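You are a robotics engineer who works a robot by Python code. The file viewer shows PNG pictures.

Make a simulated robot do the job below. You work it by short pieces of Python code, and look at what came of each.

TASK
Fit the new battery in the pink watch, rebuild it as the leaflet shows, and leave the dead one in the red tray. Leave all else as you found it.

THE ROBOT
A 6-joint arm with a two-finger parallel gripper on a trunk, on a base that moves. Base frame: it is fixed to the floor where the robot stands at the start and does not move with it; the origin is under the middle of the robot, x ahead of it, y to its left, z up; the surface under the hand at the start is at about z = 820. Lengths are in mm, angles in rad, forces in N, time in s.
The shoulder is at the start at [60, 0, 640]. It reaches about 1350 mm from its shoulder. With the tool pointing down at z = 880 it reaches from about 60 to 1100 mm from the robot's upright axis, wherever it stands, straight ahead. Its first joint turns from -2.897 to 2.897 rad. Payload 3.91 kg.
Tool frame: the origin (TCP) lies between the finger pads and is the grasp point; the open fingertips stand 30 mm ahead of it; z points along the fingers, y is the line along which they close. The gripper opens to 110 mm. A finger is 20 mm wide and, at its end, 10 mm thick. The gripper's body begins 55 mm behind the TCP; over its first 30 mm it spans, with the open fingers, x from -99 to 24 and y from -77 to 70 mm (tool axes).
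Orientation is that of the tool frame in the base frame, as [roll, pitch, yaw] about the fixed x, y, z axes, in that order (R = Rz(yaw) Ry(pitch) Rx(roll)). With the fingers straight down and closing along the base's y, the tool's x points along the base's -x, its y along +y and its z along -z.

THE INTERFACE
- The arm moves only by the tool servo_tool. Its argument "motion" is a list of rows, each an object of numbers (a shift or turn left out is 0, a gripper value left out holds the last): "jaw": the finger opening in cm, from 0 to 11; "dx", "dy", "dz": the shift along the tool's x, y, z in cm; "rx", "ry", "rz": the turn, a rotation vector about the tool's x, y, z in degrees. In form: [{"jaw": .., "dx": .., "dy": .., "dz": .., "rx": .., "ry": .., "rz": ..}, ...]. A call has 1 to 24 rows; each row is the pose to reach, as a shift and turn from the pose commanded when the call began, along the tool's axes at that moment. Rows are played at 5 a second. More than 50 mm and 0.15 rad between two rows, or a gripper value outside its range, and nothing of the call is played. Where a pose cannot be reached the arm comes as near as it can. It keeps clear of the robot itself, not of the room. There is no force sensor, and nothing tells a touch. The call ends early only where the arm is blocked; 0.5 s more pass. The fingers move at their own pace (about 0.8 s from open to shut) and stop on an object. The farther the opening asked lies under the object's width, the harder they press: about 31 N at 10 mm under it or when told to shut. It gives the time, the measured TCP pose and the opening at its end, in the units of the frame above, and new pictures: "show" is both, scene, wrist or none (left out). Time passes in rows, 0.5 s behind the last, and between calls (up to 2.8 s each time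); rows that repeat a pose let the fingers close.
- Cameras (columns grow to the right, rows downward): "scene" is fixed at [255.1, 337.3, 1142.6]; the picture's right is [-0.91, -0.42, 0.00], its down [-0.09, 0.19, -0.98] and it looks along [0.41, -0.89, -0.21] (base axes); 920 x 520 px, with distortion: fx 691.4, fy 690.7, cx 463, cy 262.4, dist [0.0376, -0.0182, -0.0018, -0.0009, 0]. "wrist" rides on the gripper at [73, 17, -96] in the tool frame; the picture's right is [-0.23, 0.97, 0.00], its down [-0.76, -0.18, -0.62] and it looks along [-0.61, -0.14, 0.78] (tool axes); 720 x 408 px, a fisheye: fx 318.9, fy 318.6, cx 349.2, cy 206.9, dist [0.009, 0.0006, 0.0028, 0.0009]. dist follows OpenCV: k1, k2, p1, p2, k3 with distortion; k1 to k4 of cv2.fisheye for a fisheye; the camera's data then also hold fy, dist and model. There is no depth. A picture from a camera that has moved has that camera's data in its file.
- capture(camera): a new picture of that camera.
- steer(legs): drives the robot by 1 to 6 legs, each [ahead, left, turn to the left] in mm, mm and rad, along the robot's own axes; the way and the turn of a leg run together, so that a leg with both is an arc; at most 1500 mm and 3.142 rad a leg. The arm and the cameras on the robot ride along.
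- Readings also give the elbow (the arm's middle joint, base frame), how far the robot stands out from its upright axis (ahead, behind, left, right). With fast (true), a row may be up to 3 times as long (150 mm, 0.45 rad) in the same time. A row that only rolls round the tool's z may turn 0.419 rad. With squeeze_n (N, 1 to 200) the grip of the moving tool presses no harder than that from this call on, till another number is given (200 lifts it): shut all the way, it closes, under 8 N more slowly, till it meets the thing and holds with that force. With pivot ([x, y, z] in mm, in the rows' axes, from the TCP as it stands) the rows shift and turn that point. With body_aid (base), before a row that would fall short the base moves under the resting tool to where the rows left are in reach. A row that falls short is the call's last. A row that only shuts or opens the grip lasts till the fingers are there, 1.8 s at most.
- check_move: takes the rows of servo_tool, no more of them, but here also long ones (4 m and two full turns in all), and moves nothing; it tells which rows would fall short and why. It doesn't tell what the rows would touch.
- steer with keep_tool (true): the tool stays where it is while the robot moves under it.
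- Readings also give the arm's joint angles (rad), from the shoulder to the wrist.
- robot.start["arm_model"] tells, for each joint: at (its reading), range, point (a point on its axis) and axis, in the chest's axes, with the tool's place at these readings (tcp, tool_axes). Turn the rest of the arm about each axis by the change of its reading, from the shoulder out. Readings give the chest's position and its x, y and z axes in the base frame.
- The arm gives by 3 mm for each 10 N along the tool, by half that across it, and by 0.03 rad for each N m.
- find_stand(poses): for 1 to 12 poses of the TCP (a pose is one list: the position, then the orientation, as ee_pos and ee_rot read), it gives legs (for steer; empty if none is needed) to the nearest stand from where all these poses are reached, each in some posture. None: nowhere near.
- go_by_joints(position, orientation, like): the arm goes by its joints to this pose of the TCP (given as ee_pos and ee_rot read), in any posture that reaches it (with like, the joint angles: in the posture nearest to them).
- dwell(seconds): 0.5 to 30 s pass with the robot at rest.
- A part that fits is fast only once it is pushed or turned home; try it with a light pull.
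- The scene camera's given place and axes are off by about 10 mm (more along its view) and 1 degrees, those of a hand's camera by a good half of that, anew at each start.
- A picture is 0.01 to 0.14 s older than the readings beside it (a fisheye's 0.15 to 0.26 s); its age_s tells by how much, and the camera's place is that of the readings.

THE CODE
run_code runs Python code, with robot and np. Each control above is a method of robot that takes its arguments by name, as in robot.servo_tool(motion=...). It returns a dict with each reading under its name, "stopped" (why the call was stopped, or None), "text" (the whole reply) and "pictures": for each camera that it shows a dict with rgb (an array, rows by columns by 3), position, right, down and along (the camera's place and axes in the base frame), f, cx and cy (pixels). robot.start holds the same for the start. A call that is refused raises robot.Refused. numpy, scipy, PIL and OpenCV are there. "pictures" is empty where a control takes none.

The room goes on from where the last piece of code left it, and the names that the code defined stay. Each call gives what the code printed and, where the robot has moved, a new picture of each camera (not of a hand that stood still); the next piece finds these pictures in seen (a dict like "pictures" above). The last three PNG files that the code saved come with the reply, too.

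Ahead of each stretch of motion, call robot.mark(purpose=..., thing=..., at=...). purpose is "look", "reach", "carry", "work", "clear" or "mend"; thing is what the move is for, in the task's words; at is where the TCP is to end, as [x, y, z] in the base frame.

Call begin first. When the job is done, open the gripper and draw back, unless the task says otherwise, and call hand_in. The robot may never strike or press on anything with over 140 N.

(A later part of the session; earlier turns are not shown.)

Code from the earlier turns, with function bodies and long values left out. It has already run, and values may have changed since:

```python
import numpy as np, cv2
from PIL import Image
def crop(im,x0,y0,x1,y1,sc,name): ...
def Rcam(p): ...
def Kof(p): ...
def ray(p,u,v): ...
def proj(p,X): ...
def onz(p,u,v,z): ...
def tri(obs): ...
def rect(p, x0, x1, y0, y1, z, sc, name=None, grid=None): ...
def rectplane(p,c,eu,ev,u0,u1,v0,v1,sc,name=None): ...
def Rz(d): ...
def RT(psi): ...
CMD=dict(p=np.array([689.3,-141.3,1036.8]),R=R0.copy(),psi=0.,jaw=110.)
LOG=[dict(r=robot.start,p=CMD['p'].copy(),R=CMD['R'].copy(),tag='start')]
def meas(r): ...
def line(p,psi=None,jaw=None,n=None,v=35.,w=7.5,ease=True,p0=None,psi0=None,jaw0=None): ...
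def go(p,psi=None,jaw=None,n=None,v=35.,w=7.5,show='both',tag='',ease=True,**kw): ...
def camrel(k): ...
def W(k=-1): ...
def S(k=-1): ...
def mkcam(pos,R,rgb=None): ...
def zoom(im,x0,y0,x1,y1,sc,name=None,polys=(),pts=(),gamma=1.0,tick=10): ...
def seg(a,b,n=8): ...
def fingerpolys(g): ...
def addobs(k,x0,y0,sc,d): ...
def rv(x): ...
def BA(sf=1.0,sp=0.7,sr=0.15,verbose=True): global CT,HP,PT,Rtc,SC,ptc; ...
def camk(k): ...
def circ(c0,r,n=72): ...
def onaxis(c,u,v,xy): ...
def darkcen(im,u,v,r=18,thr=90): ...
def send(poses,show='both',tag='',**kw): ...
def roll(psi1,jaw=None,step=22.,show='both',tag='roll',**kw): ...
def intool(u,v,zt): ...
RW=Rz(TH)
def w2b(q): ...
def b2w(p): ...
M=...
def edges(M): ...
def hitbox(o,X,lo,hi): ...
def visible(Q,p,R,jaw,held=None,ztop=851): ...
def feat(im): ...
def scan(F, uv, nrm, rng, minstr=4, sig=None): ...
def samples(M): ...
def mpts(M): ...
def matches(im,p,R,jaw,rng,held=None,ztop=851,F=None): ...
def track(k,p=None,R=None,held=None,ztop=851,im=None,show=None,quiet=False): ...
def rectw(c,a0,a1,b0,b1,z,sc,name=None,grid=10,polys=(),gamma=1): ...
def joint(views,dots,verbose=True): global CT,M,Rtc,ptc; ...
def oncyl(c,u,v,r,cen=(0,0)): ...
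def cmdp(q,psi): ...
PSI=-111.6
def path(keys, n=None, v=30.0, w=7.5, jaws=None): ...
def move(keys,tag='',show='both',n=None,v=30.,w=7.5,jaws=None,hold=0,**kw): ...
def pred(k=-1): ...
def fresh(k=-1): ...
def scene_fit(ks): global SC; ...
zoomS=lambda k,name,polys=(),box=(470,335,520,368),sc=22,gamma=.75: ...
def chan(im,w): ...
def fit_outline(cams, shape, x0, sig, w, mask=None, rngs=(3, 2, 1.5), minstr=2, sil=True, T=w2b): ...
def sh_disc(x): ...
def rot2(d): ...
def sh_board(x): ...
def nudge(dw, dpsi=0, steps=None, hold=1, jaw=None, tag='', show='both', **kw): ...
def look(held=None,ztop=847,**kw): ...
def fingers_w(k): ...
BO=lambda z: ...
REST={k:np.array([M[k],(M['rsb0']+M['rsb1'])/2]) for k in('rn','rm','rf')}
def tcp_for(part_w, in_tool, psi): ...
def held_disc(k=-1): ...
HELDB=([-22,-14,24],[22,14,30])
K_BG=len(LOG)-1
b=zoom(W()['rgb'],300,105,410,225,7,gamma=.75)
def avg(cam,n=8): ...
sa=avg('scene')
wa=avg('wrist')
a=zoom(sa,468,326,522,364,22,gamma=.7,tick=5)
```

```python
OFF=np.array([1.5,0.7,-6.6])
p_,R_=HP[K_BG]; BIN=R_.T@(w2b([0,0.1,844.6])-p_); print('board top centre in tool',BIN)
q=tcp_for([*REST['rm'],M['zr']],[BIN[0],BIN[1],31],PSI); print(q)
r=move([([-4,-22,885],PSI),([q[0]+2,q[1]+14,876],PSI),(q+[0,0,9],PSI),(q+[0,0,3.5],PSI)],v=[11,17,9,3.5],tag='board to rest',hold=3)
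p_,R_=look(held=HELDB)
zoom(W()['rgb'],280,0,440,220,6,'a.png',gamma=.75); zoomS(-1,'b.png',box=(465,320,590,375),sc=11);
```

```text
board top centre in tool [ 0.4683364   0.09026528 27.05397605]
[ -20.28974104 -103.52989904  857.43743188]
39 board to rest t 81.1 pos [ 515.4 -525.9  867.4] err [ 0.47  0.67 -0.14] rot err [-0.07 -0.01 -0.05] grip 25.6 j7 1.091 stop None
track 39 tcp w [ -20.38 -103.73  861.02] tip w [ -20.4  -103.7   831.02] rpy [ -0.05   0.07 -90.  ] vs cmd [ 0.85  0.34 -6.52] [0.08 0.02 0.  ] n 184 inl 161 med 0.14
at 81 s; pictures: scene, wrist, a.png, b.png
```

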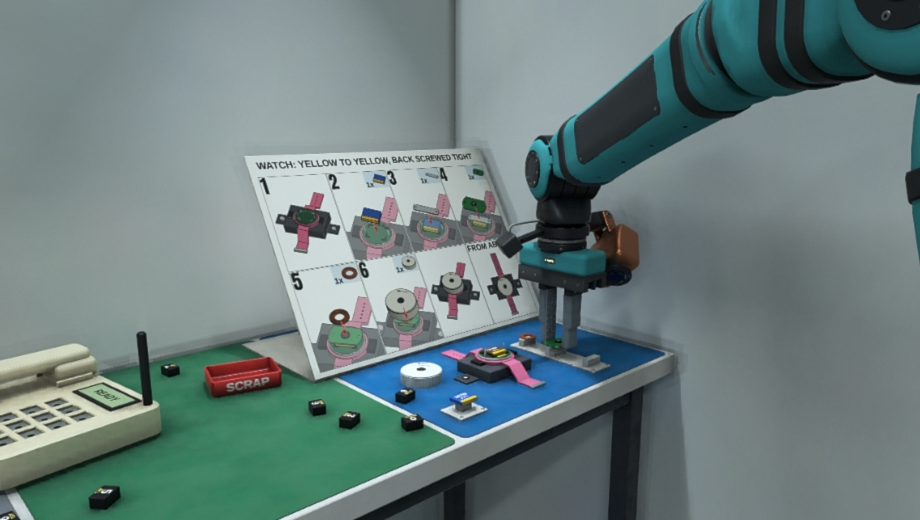

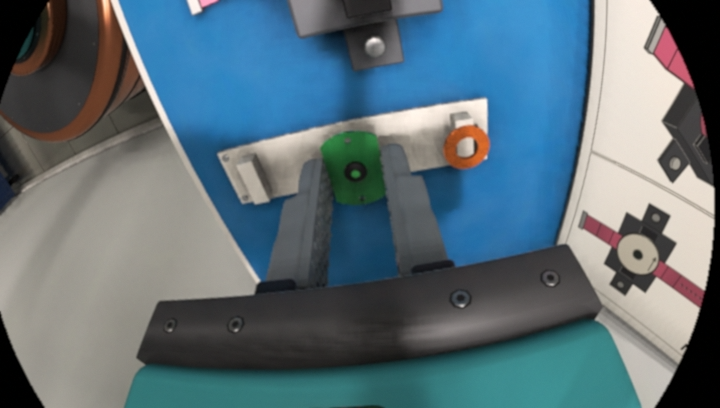

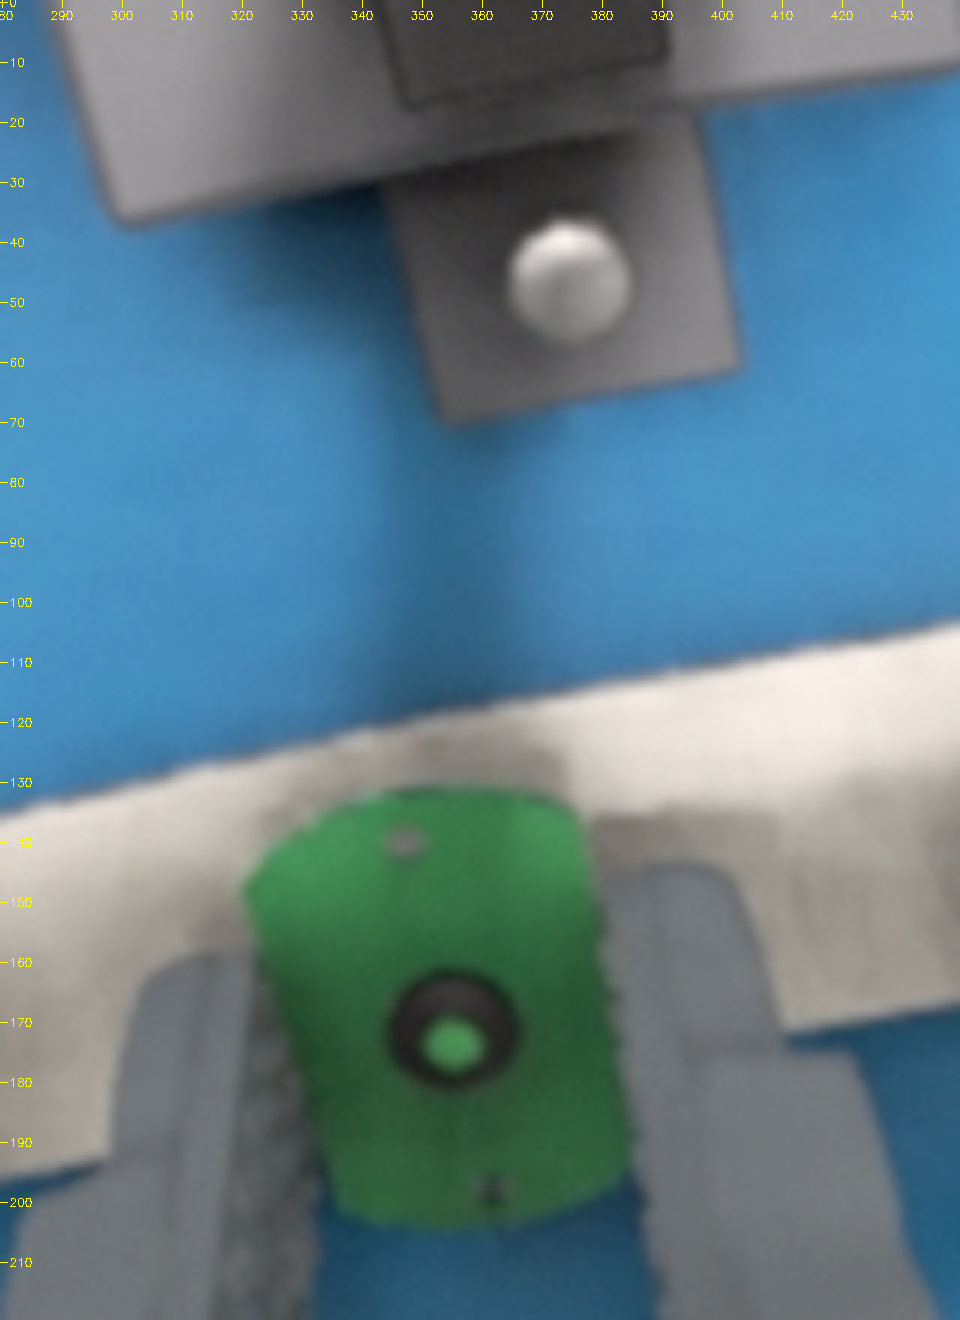

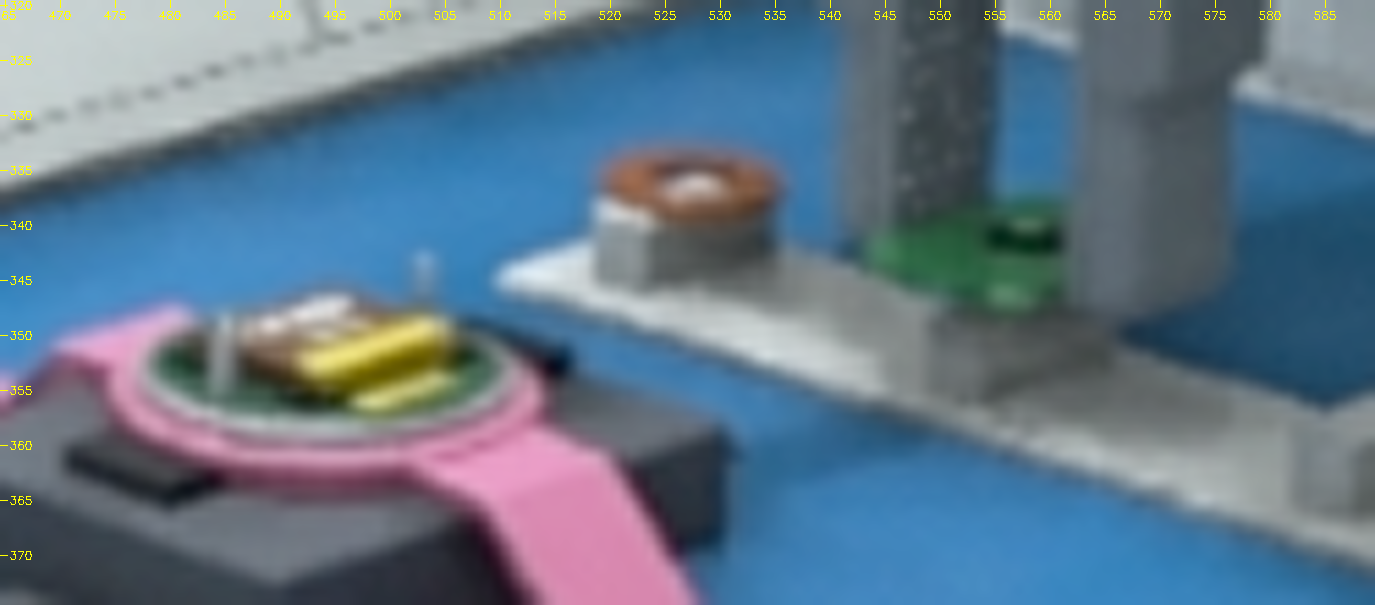

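```python
r=nudge([0,0.2,-5.0],steps=3,hold=3,tag='board on rest')
p_,R_=look(held=HELDB)
def greendot(im,u,v,r=7):
    g=im[...,1].astype(float); y,x=np.mgrid[:g.shape[0],:g.shape[1]]
    for i in range(3):
        m=((x-u)**2+(y-v)**2<r*r); hi=np.percentile(g[m],90); lo=np.percentile(g[m],8); w=np.clip((g-lo-(hi-lo)*.25)/((hi-lo)*.5),0,1)*m; u,v=(w*x).sum()/w.sum(),(w*y).sum()/w.sum()
    return np.array([u,v])
for k in (K_BG,38,39,40): print(k,greendot(W(k)['rgb'],355,174).round(2))
zoomS(-1,'b.png',box=(535,330,585,362),sc=22);
```

```text
40 board on rest t 82.4 pos [ 515.4 -524.1  862.3] err [ 0.4   2.29 -0.24] rot err [-0.21 -0.07  0.07] grip 25.6 j7 1.091 stop None
track 40 tcp w [ -20.91 -103.07  856.54] tip w [ -20.87 -103.03  826.54] rpy [  0.09   0.07 -89.95] vs cmd [ 0.53  0.97 -6.  ] [ 0.03 -0.11  0.05] n 187 inl 169 med 0.17
37 [355.34 173.52]
38 [355.3 173.5]
39 [355.22 173.52]
40 [355.26 173.52]
at 82 s; pictures: scene, wrist, b.png
```

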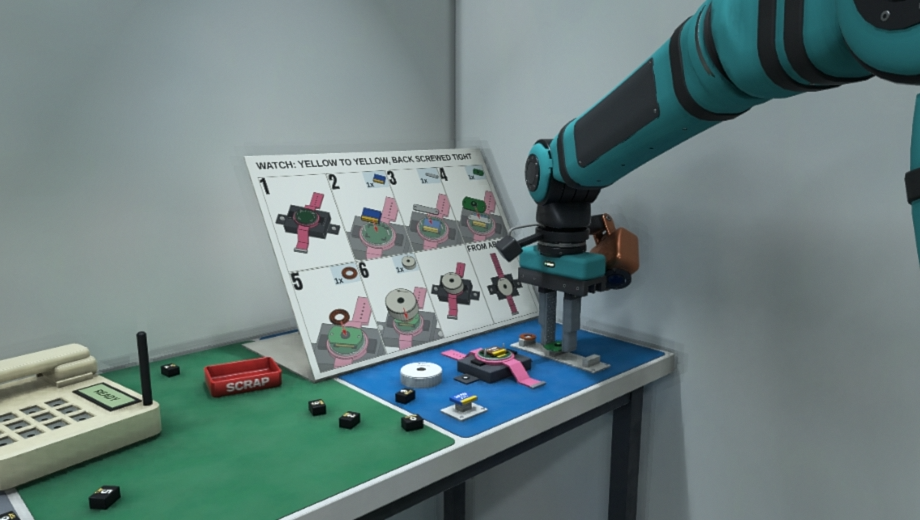

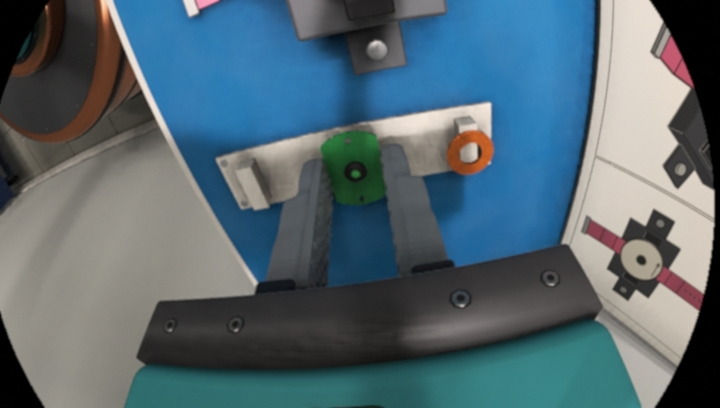

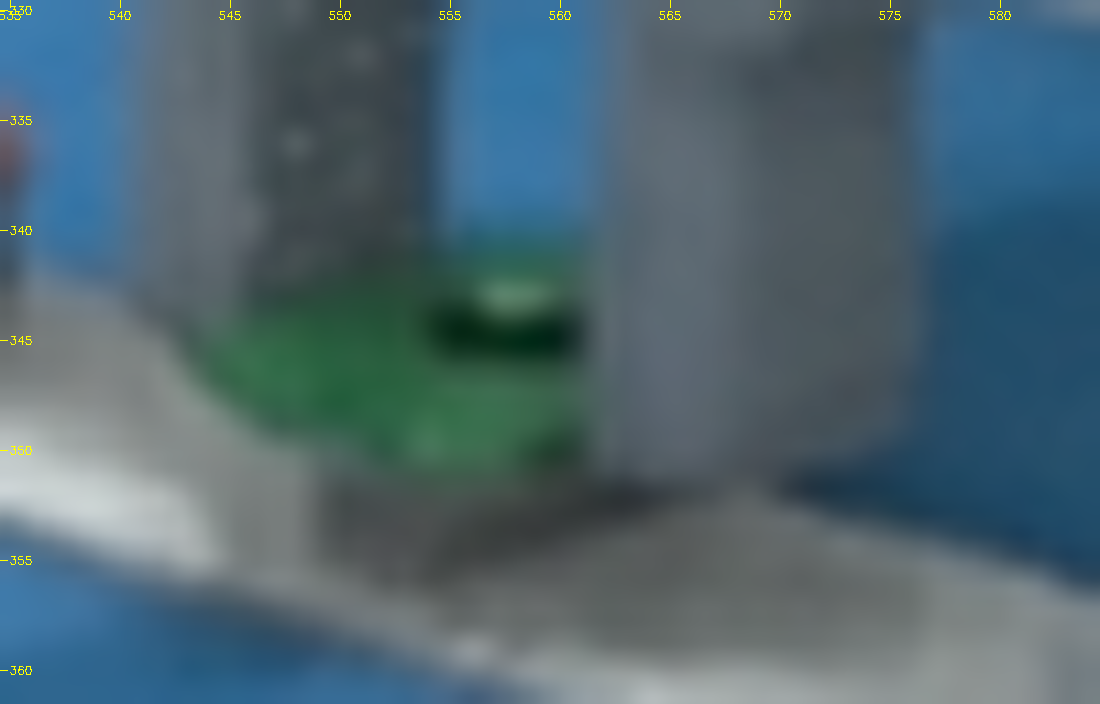

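```python
r=nudge([0.3,0,-1.2],steps=1,hold=3,tag='board on rest2')
p_,R_=look(held=HELDB)
print(greendot(W()['rgb'],355,174).round(2))
```

```text
41 board on rest2 t 83.3 pos [ 515.5 -524.1  862.5] err [0.22 2.4  1.16] rot err [-0.07 -0.01  0.07] grip 25.6 j7 1.089 stop None
track 41 tcp w [ -20.67 -103.73  856.5 ] tip w [ -20.66 -103.71  826.5 ] rpy [  0.01   0.03 -89.96] vs cmd [ 0.23  0.38 -4.84] [ 0.03 -0.02  0.04] n 184 inl 164 med 0.16
[355.2  173.49]
at 83 s; pictures: scene, wrist
```

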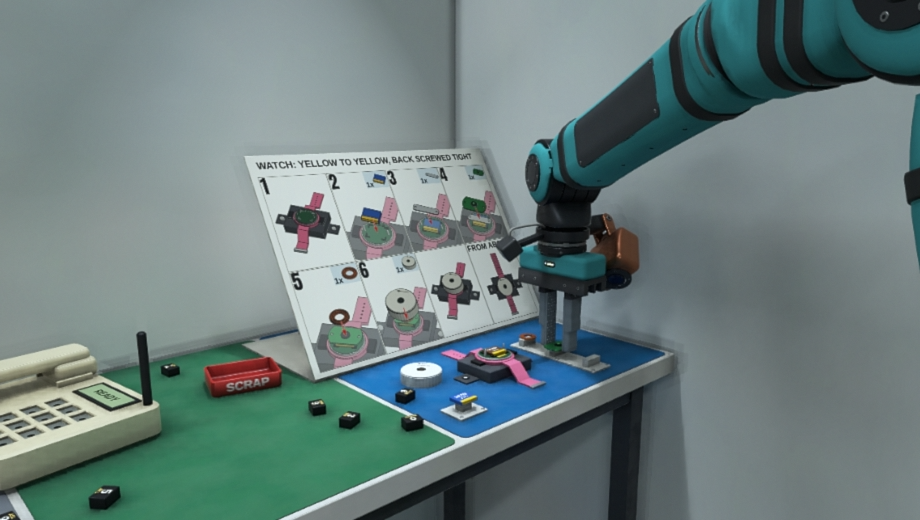

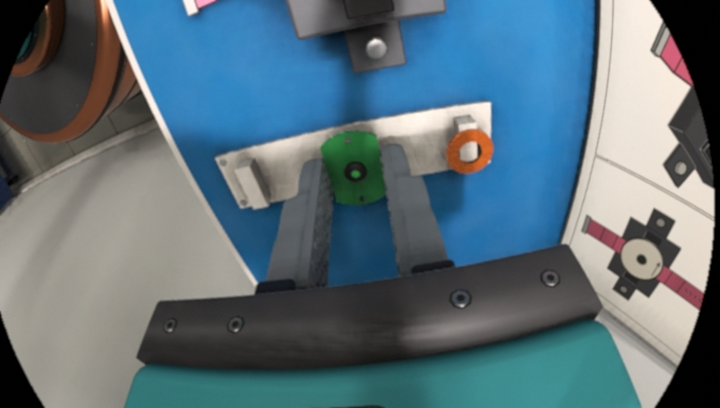

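```python
robot.mark(purpose='clear',thing="the green board",at=w2b([-20.5,-103.5,870]).tolist())
p=CMD['p']+[0,0,1.4]
r=send([(p,CMD['R'],None),(p,CMD['R'],35)],tag='board release')
p_,R_=look(held=HELDB); print(greendot(W()['rgb'],355,174).round(2)); K_BR=len(LOG)-1
robot.mark(purpose='reach',thing="the dead battery",at=w2b([0,0,867.5]).tolist())
r=move([([-20.5,-103.5,867],PSI),([-17,-86,882],PSI),([-2,-10,885],PSI),([0,0,881],PSI)],v=[9,20,28,7],tag='over battery',jaws=[(0.4,30)],hold=3)
p_,R_=look()
wa=avg('wrist',5); sa=avg('scene',6)
zoom(wa,295,100,415,290,7,'a.png',gamma=.75); zoom(sa,535,330,585,362,22,'b.png',gamma=.75,tick=5);
```

```text
42 board release t 84.1 pos [ 517.1 -524.4  860.5] err [ 1.82  2.1  -2.24] rot err [-0.07 -0.01  0.07] grip 35.4 j7 1.091 stop None
track 42 tcp w [ -20.05 -103.9   854.46] tip w [ -20.09 -103.83  824.46] rpy [ -0.07   0.13 -89.96] vs cmd [ 0.74 -0.01 -8.28] [0.15 0.02 0.04] n 179 inl 159 med 0.16
[353.9  176.15]
43 over battery t 86.2 pos [ 573.4 -436.3  886.5] err [ 1.5   1.48 -1.1 ] rot err [-0.17  0.03  0.07] grip 30.6 j7 1.241 stop None
track 43 tcp w [  0.22   0.02 881.42] tip w [  0.23  -0.03 851.42] rpy [  0.03  -0.1  -89.96] vs cmd [ 1.22  0.44 -6.18] [-0.1   0.01  0.04] n 174 inl 141 med 0.17
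at 86 s; pictures: scene, wrist, a.png, b.png
```

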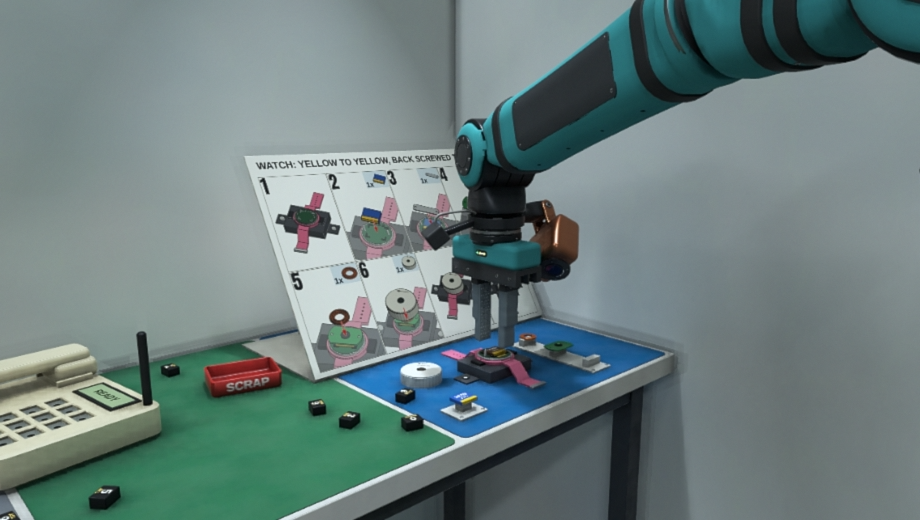

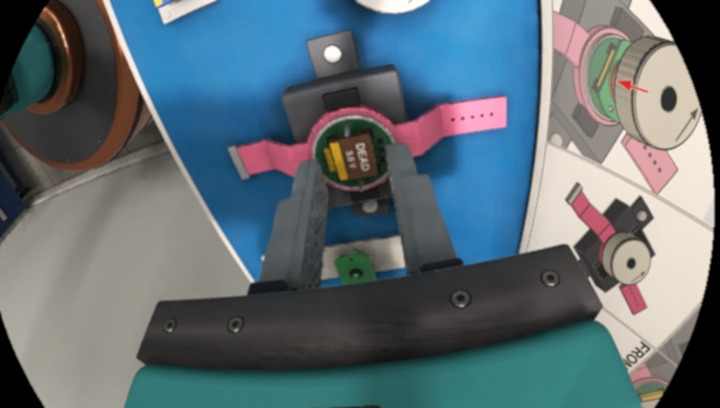

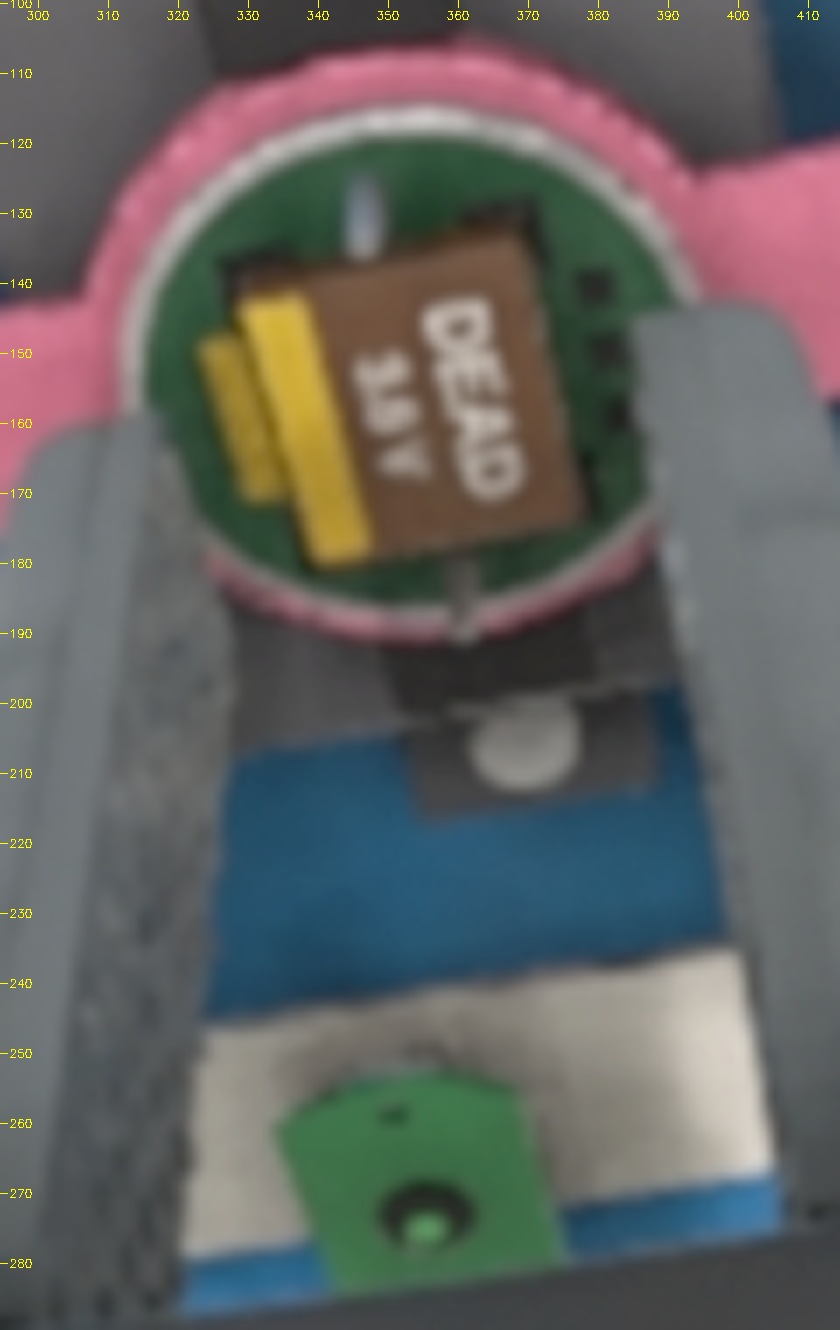

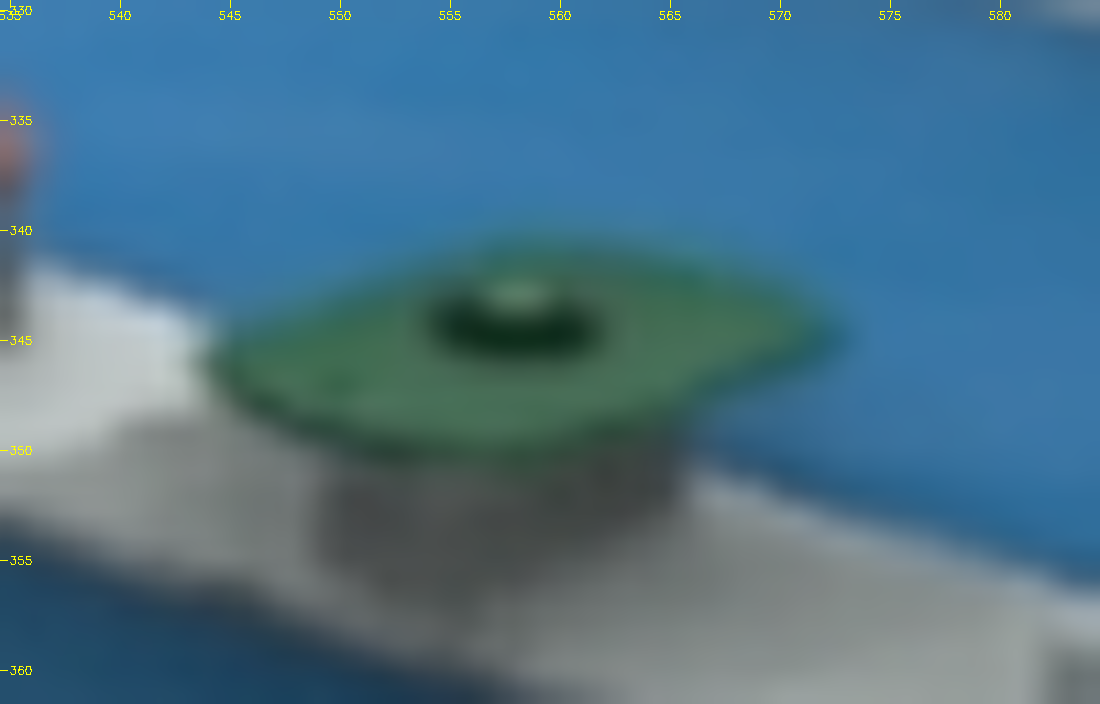

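```python
K_OPEN=len(LOG)-1; c=camk(-1); c['rgb']=wa
ims=[rectw(c,-26,26,-26,26,z,13,grid=5,gamma=.7) for z in (835.5,841.6)]
Image.fromarray(np.hstack(ims)).save('a.png')
def rectP(a0,a1,b0,b1,z): return np.array([[a0,b0,z],[a1,b0,z],[a1,b1,z],[a0,b1,z],[a0,b0,z]],float)
s39=np.mean([S(k)['rgb'] for k in (39,40,41,42)],0).astype(np.uint8)
pl=[rectP(-10,10,-12,12,841.6),rectP(-10,10,-12,12,837),circ([0,0,835.5],21.5),seg([0,16.5,835],[0,16.5,846]),seg([0,-16.5,835],[0,-16.5,846])]
a=zoom(s39,472,339,518,366,26,gamma=.75,tick=5); b=zoom(s39,472,339,518,366,26,gamma=.75,tick=5,polys=[proj(SC,w2b(q)) for q in pl]); Image.fromarray(np.vstack([a,b])).save('b.png')
zoom(wa,325,240,385,290,20,'c.png',gamma=.8,tick=5);
```

```text
at 86 s; pictures: a.png, b.png, c.png
```

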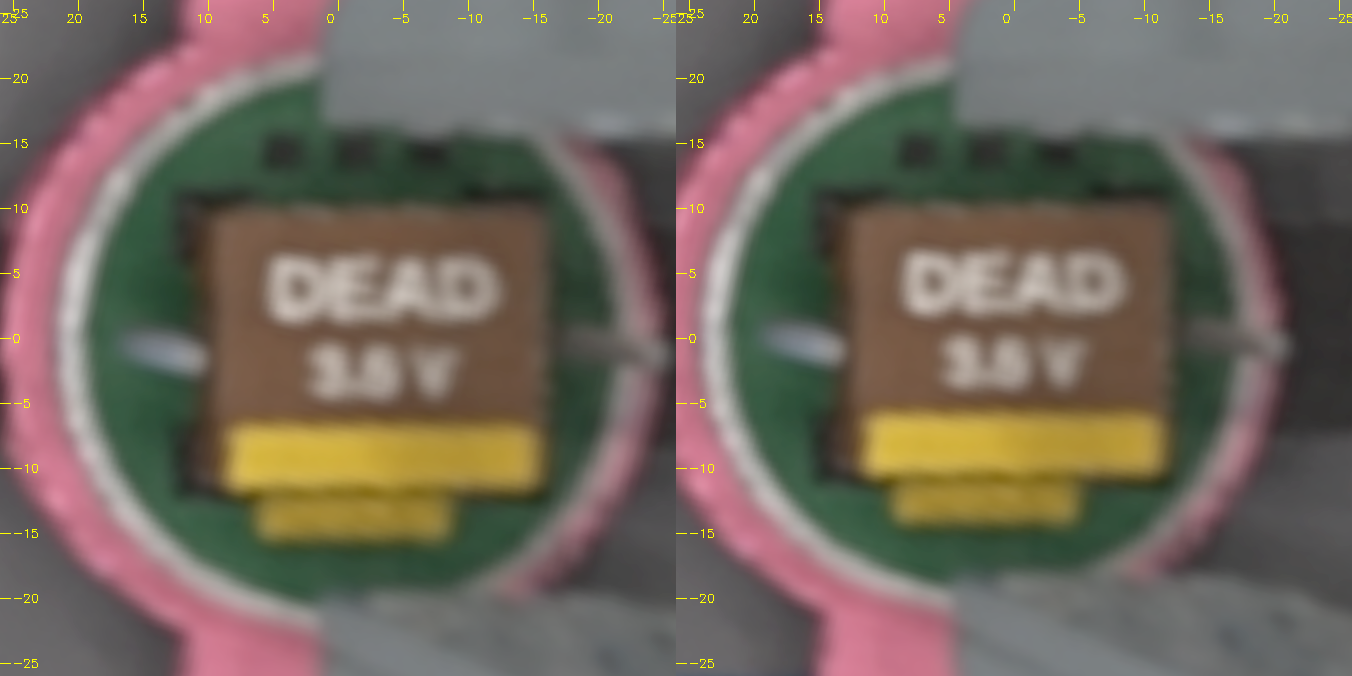

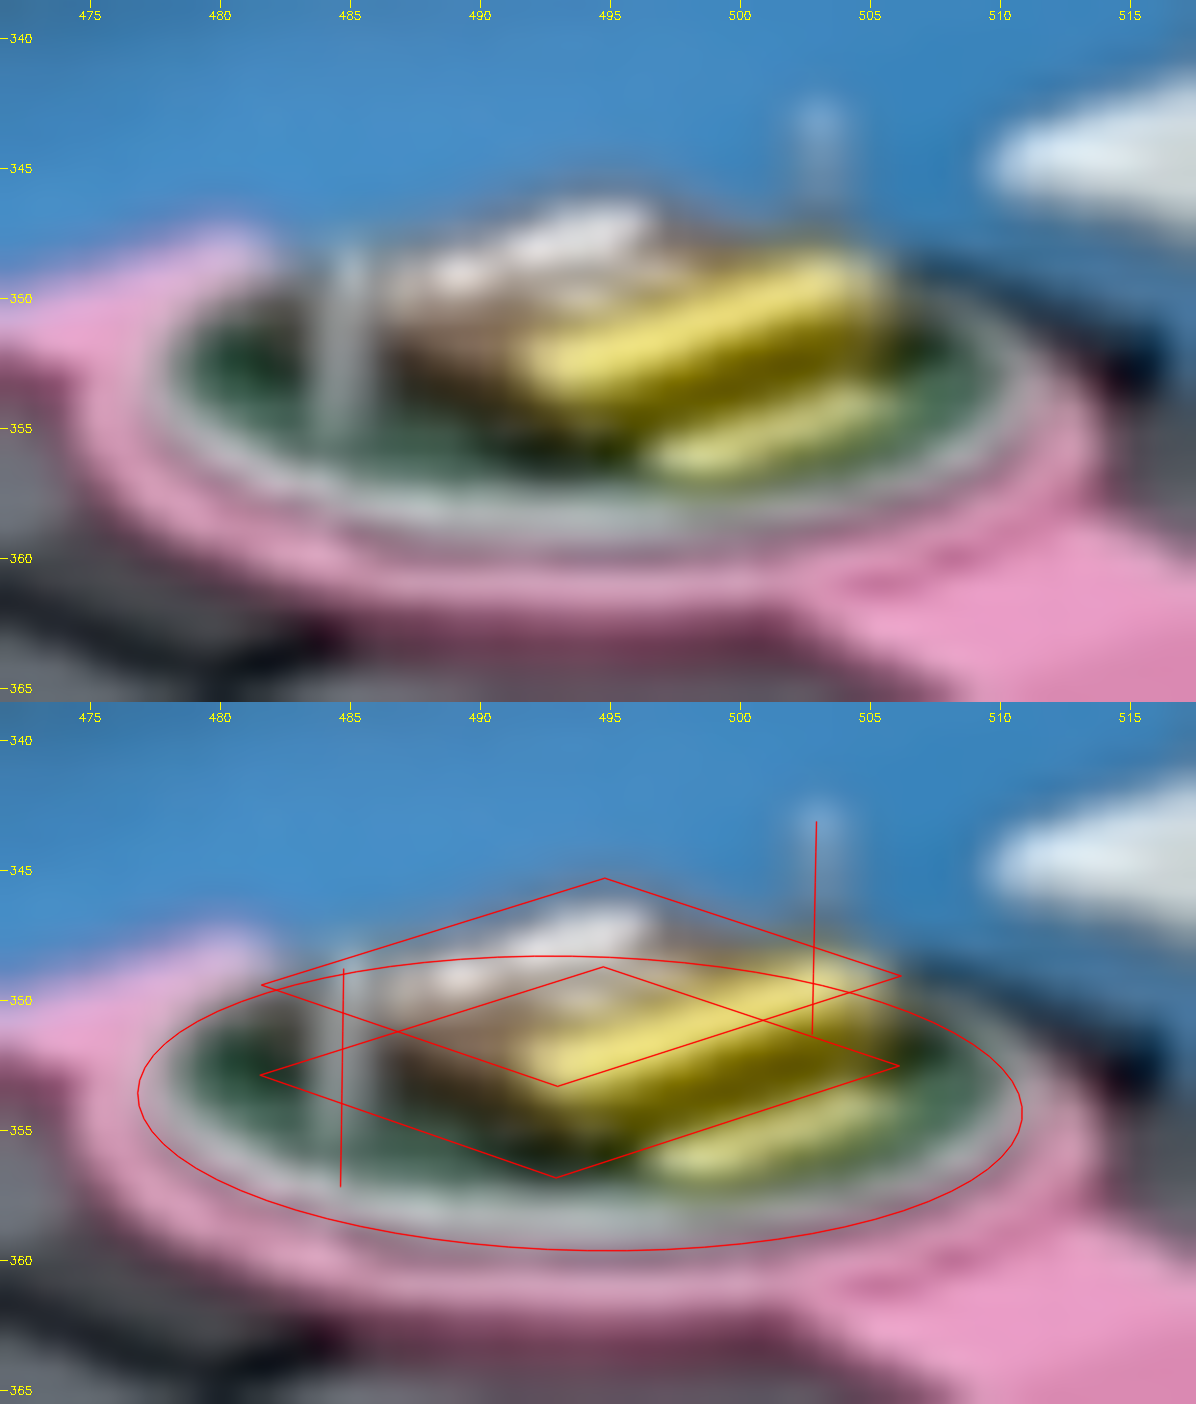

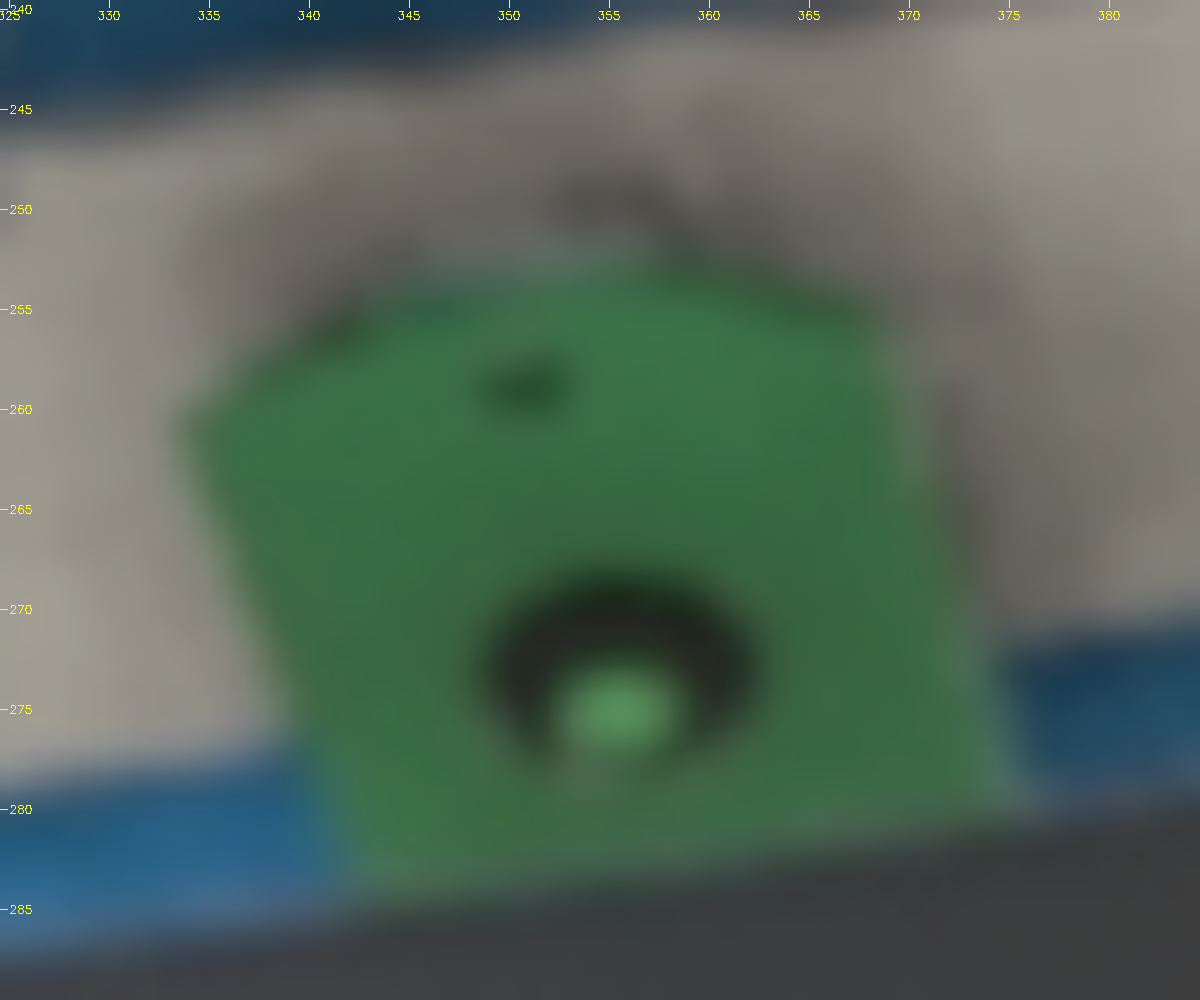

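```python
r=nudge([-0.2,0,-12.1],steps=4,hold=3,jaw=27,tag='dead down')
p_,R_=look(ztop=842)
```

```text
44 dead down t 87.7 pos [ 573.4 -435.7  875.2] err [ 1.68  2.01 -0.3 ] rot err [-0.13  0.15  0.07] grip 27.5 j7 1.243 stop None
track 44 tcp w [  0.78   1.2  868.56] tip w [  0.77   1.15 838.56] rpy [ -0.03  -0.1  -89.92] vs cmd [ 2.37  1.25 -6.94] [-0.08  0.06  0.08] n 162 inl 144 med 0.13
at 88 s; pictures: scene, wrist
```

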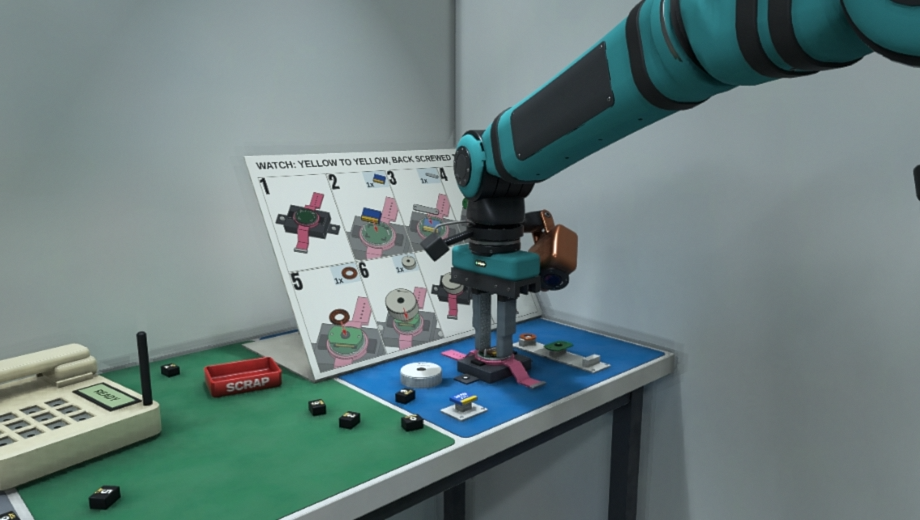

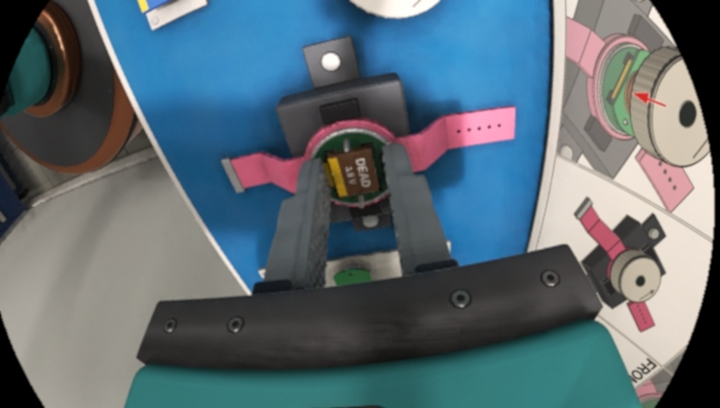

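```python
r=nudge([-0.6,-0.8,0.7],steps=1,hold=2,tag='dead trim')
p_,R_=look(ztop=842)
if b2w(p_)[2]>868.8:
    r=send([(CMD['p'],CMD['R'],0)],tag='dead grip'); p_,R_=look(ztop=842)
zoom(W()['rgb'],300,115,410,225,9,'a.png',gamma=.75);
```

```text
45 dead trim t 88.4 pos [ 572.9 -437.   875.3] err [ 2.04  1.23 -0.9 ] rot err [-0.13  0.15  0.07] grip 27.5 j7 1.241 stop None
track 45 tcp w [  0.14   0.14 869.3 ] tip w [  0.12   0.12 839.3 ] rpy [ -0.05  -0.04 -89.95] vs cmd [ 2.23  1.02 -6.9 ] [-0.01  0.06  0.05] n 161 inl 139 med 0.15
46 dead grip t 89.2 pos [ 572.7 -437.3  875. ] err [ 1.84  0.93 -1.2 ] rot err [-0.15  0.09  0.3 ] grip 23.7 j7 1.239 stop None
track 46 tcp w [ -0.1   -0.58 869.29] tip w [ -0.13  -0.58 839.29] rpy [ -0.05   0.   -89.89] vs cmd [ 1.74  0.44 -6.91] [0.02 0.05 0.11] n 164 inl 138 med 0.16
at 89 s; pictures: scene, wrist, a.png
```

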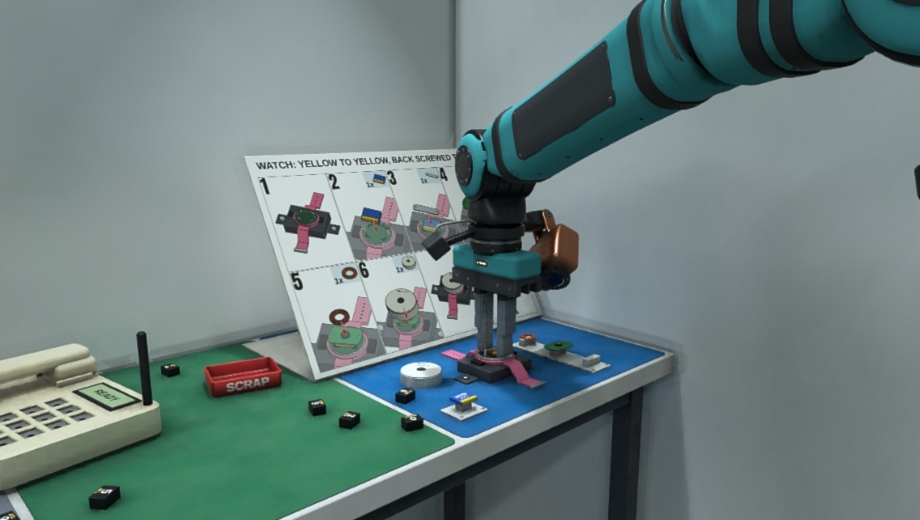

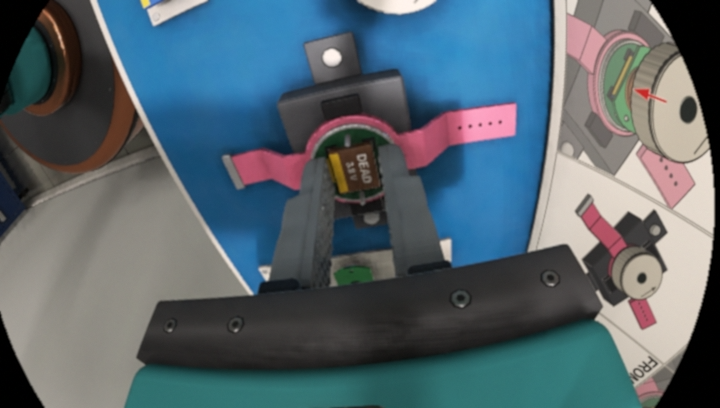

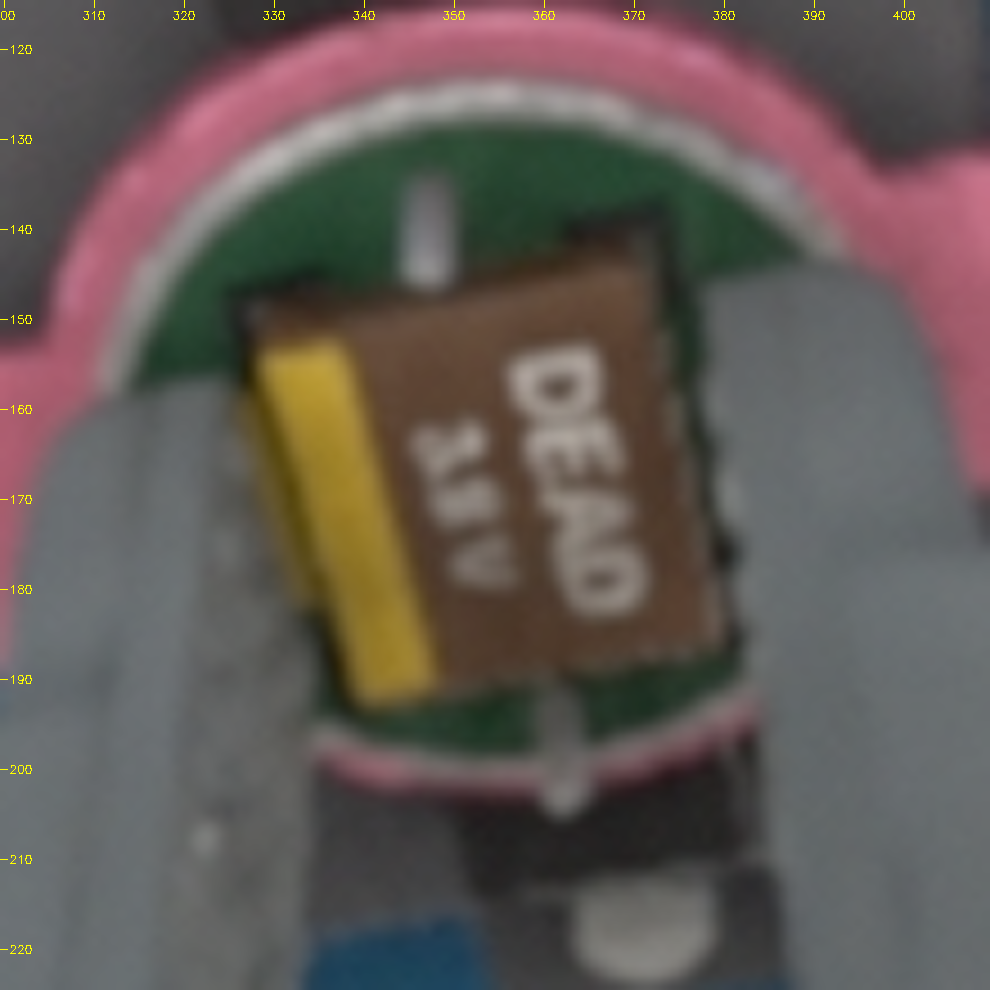

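```python
robot.mark(purpose='mend',thing="the dead battery",at=w2b([0,0,870]).tolist())
p=CMD['p'].copy(); Rr=CMD['R']; up=p+[0,0,1.6]+RW@[0,0.3,0]
r=send([(p,Rr,27),(up,Rr,None),(up,Rr,None),(up,Rr,22),(up-[0,0,1.0],Rr,None),(up-[0,0,1.8],Rr,None),(up-[0,0,1.8],Rr,None),(up-[0,0,1.8],Rr,None)],tag='dead regrip')
p_,R_=look(ztop=842)
```

```text
47 dead regrip t 91.5 pos [ 572.6 -437.5  875.2] err [ 1.63  0.45 -0.8 ] rot err [0.07 0.01 0.24] grip 22.2 j7 1.236 stop None
track 47 tcp w [  0.01  -0.51 869.63] tip w [  0.01  -0.45 839.63] rpy [  0.01   0.12 -89.79] vs cmd [ 1.76  0.19 -6.37] [ 0.1  -0.06  0.21] n 159 inl 140 med 0.15
at 92 s; pictures: scene, wrist
```

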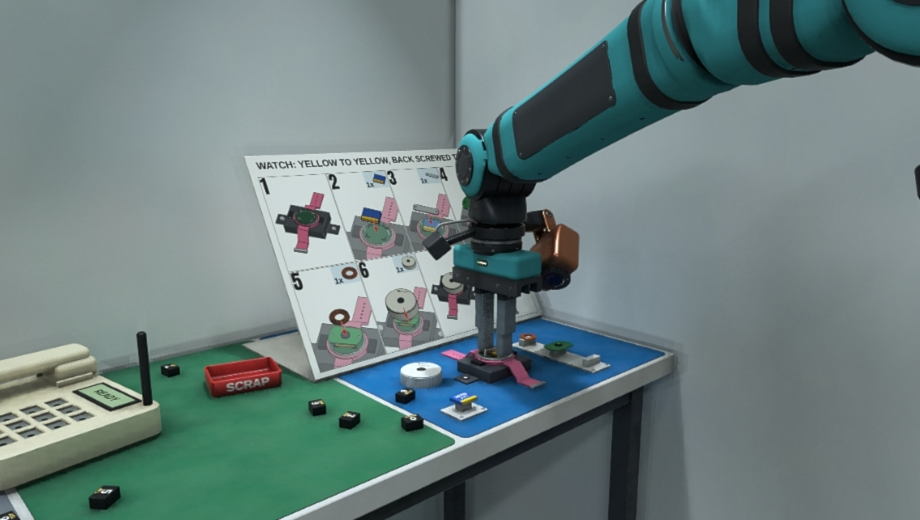

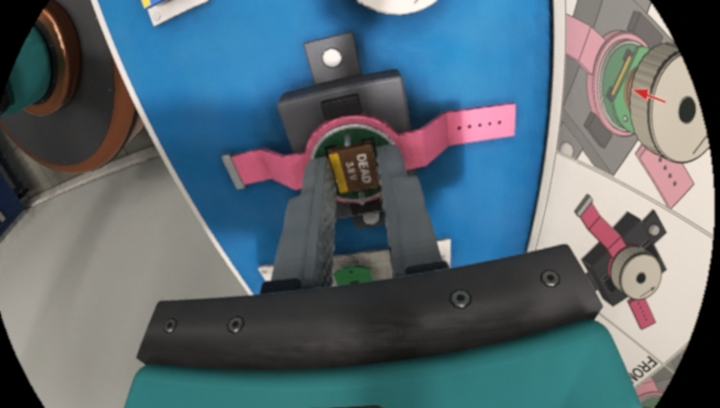

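```python
r=send([(CMD['p'],CMD['R'],0)],tag='dead grip'); p_,R_=look(ztop=842); K_DG=len(LOG)-1
if r['grip_width']<21:
    robot.mark(purpose='carry',thing="the dead battery",at=w2b([174,260,852]).tolist())
    r=send([(CMD['p']+[0,0,z],CMD['R'],None) for z in (1.5,4,8,13,17,18)],tag='dead up')
    HELDD=([-13,-11,27],[13,11,33]); p_,R_=look(held=HELDD,ztop=840)
zoom(W()['rgb'],300,100,410,225,8,'a.png',gamma=.75);
zoom(W(1)['rgb'],460,0,720,260,5,'b.png',gamma=.8,tick=20); zoom(S(32)['rgb'],130,320,330,410,7,'c.png',gamma=.8);
```

```text
48 dead grip t 92.6 pos [ 572.1 -437.7  874.8] err [ 1.13  0.25 -1.2 ] rot err [-0.25 -0.    0.24] grip 19.4 j7 1.237 stop None
track 48 tcp w [  0.02  -0.58 869.53] tip w [  0.15  -0.68 839.53] rpy [  0.24  -0.19 -89.77] vs cmd [ 1.74  0.11 -6.47] [-0.26 -0.15  0.23] n 158 inl 134 med 0.16
49 dead up t 94.0 pos [ 570.3 -436.3  893.9] err [-0.67  1.65 -0.1 ] rot err [-0.25 -0.    0.24] grip 19.4 j7 1.237 stop None
track 49 tcp w [ -0.61   0.15 886.72] tip w [ -0.53   0.06 856.72] rpy [  0.17  -0.19 -89.77] vs cmd [ 1.42  1.04 -7.28] [-0.24 -0.09  0.23] n 182 inl 149 med 0.18
at 94 s; pictures: scene, wrist, a.png, b.png, c.png
```

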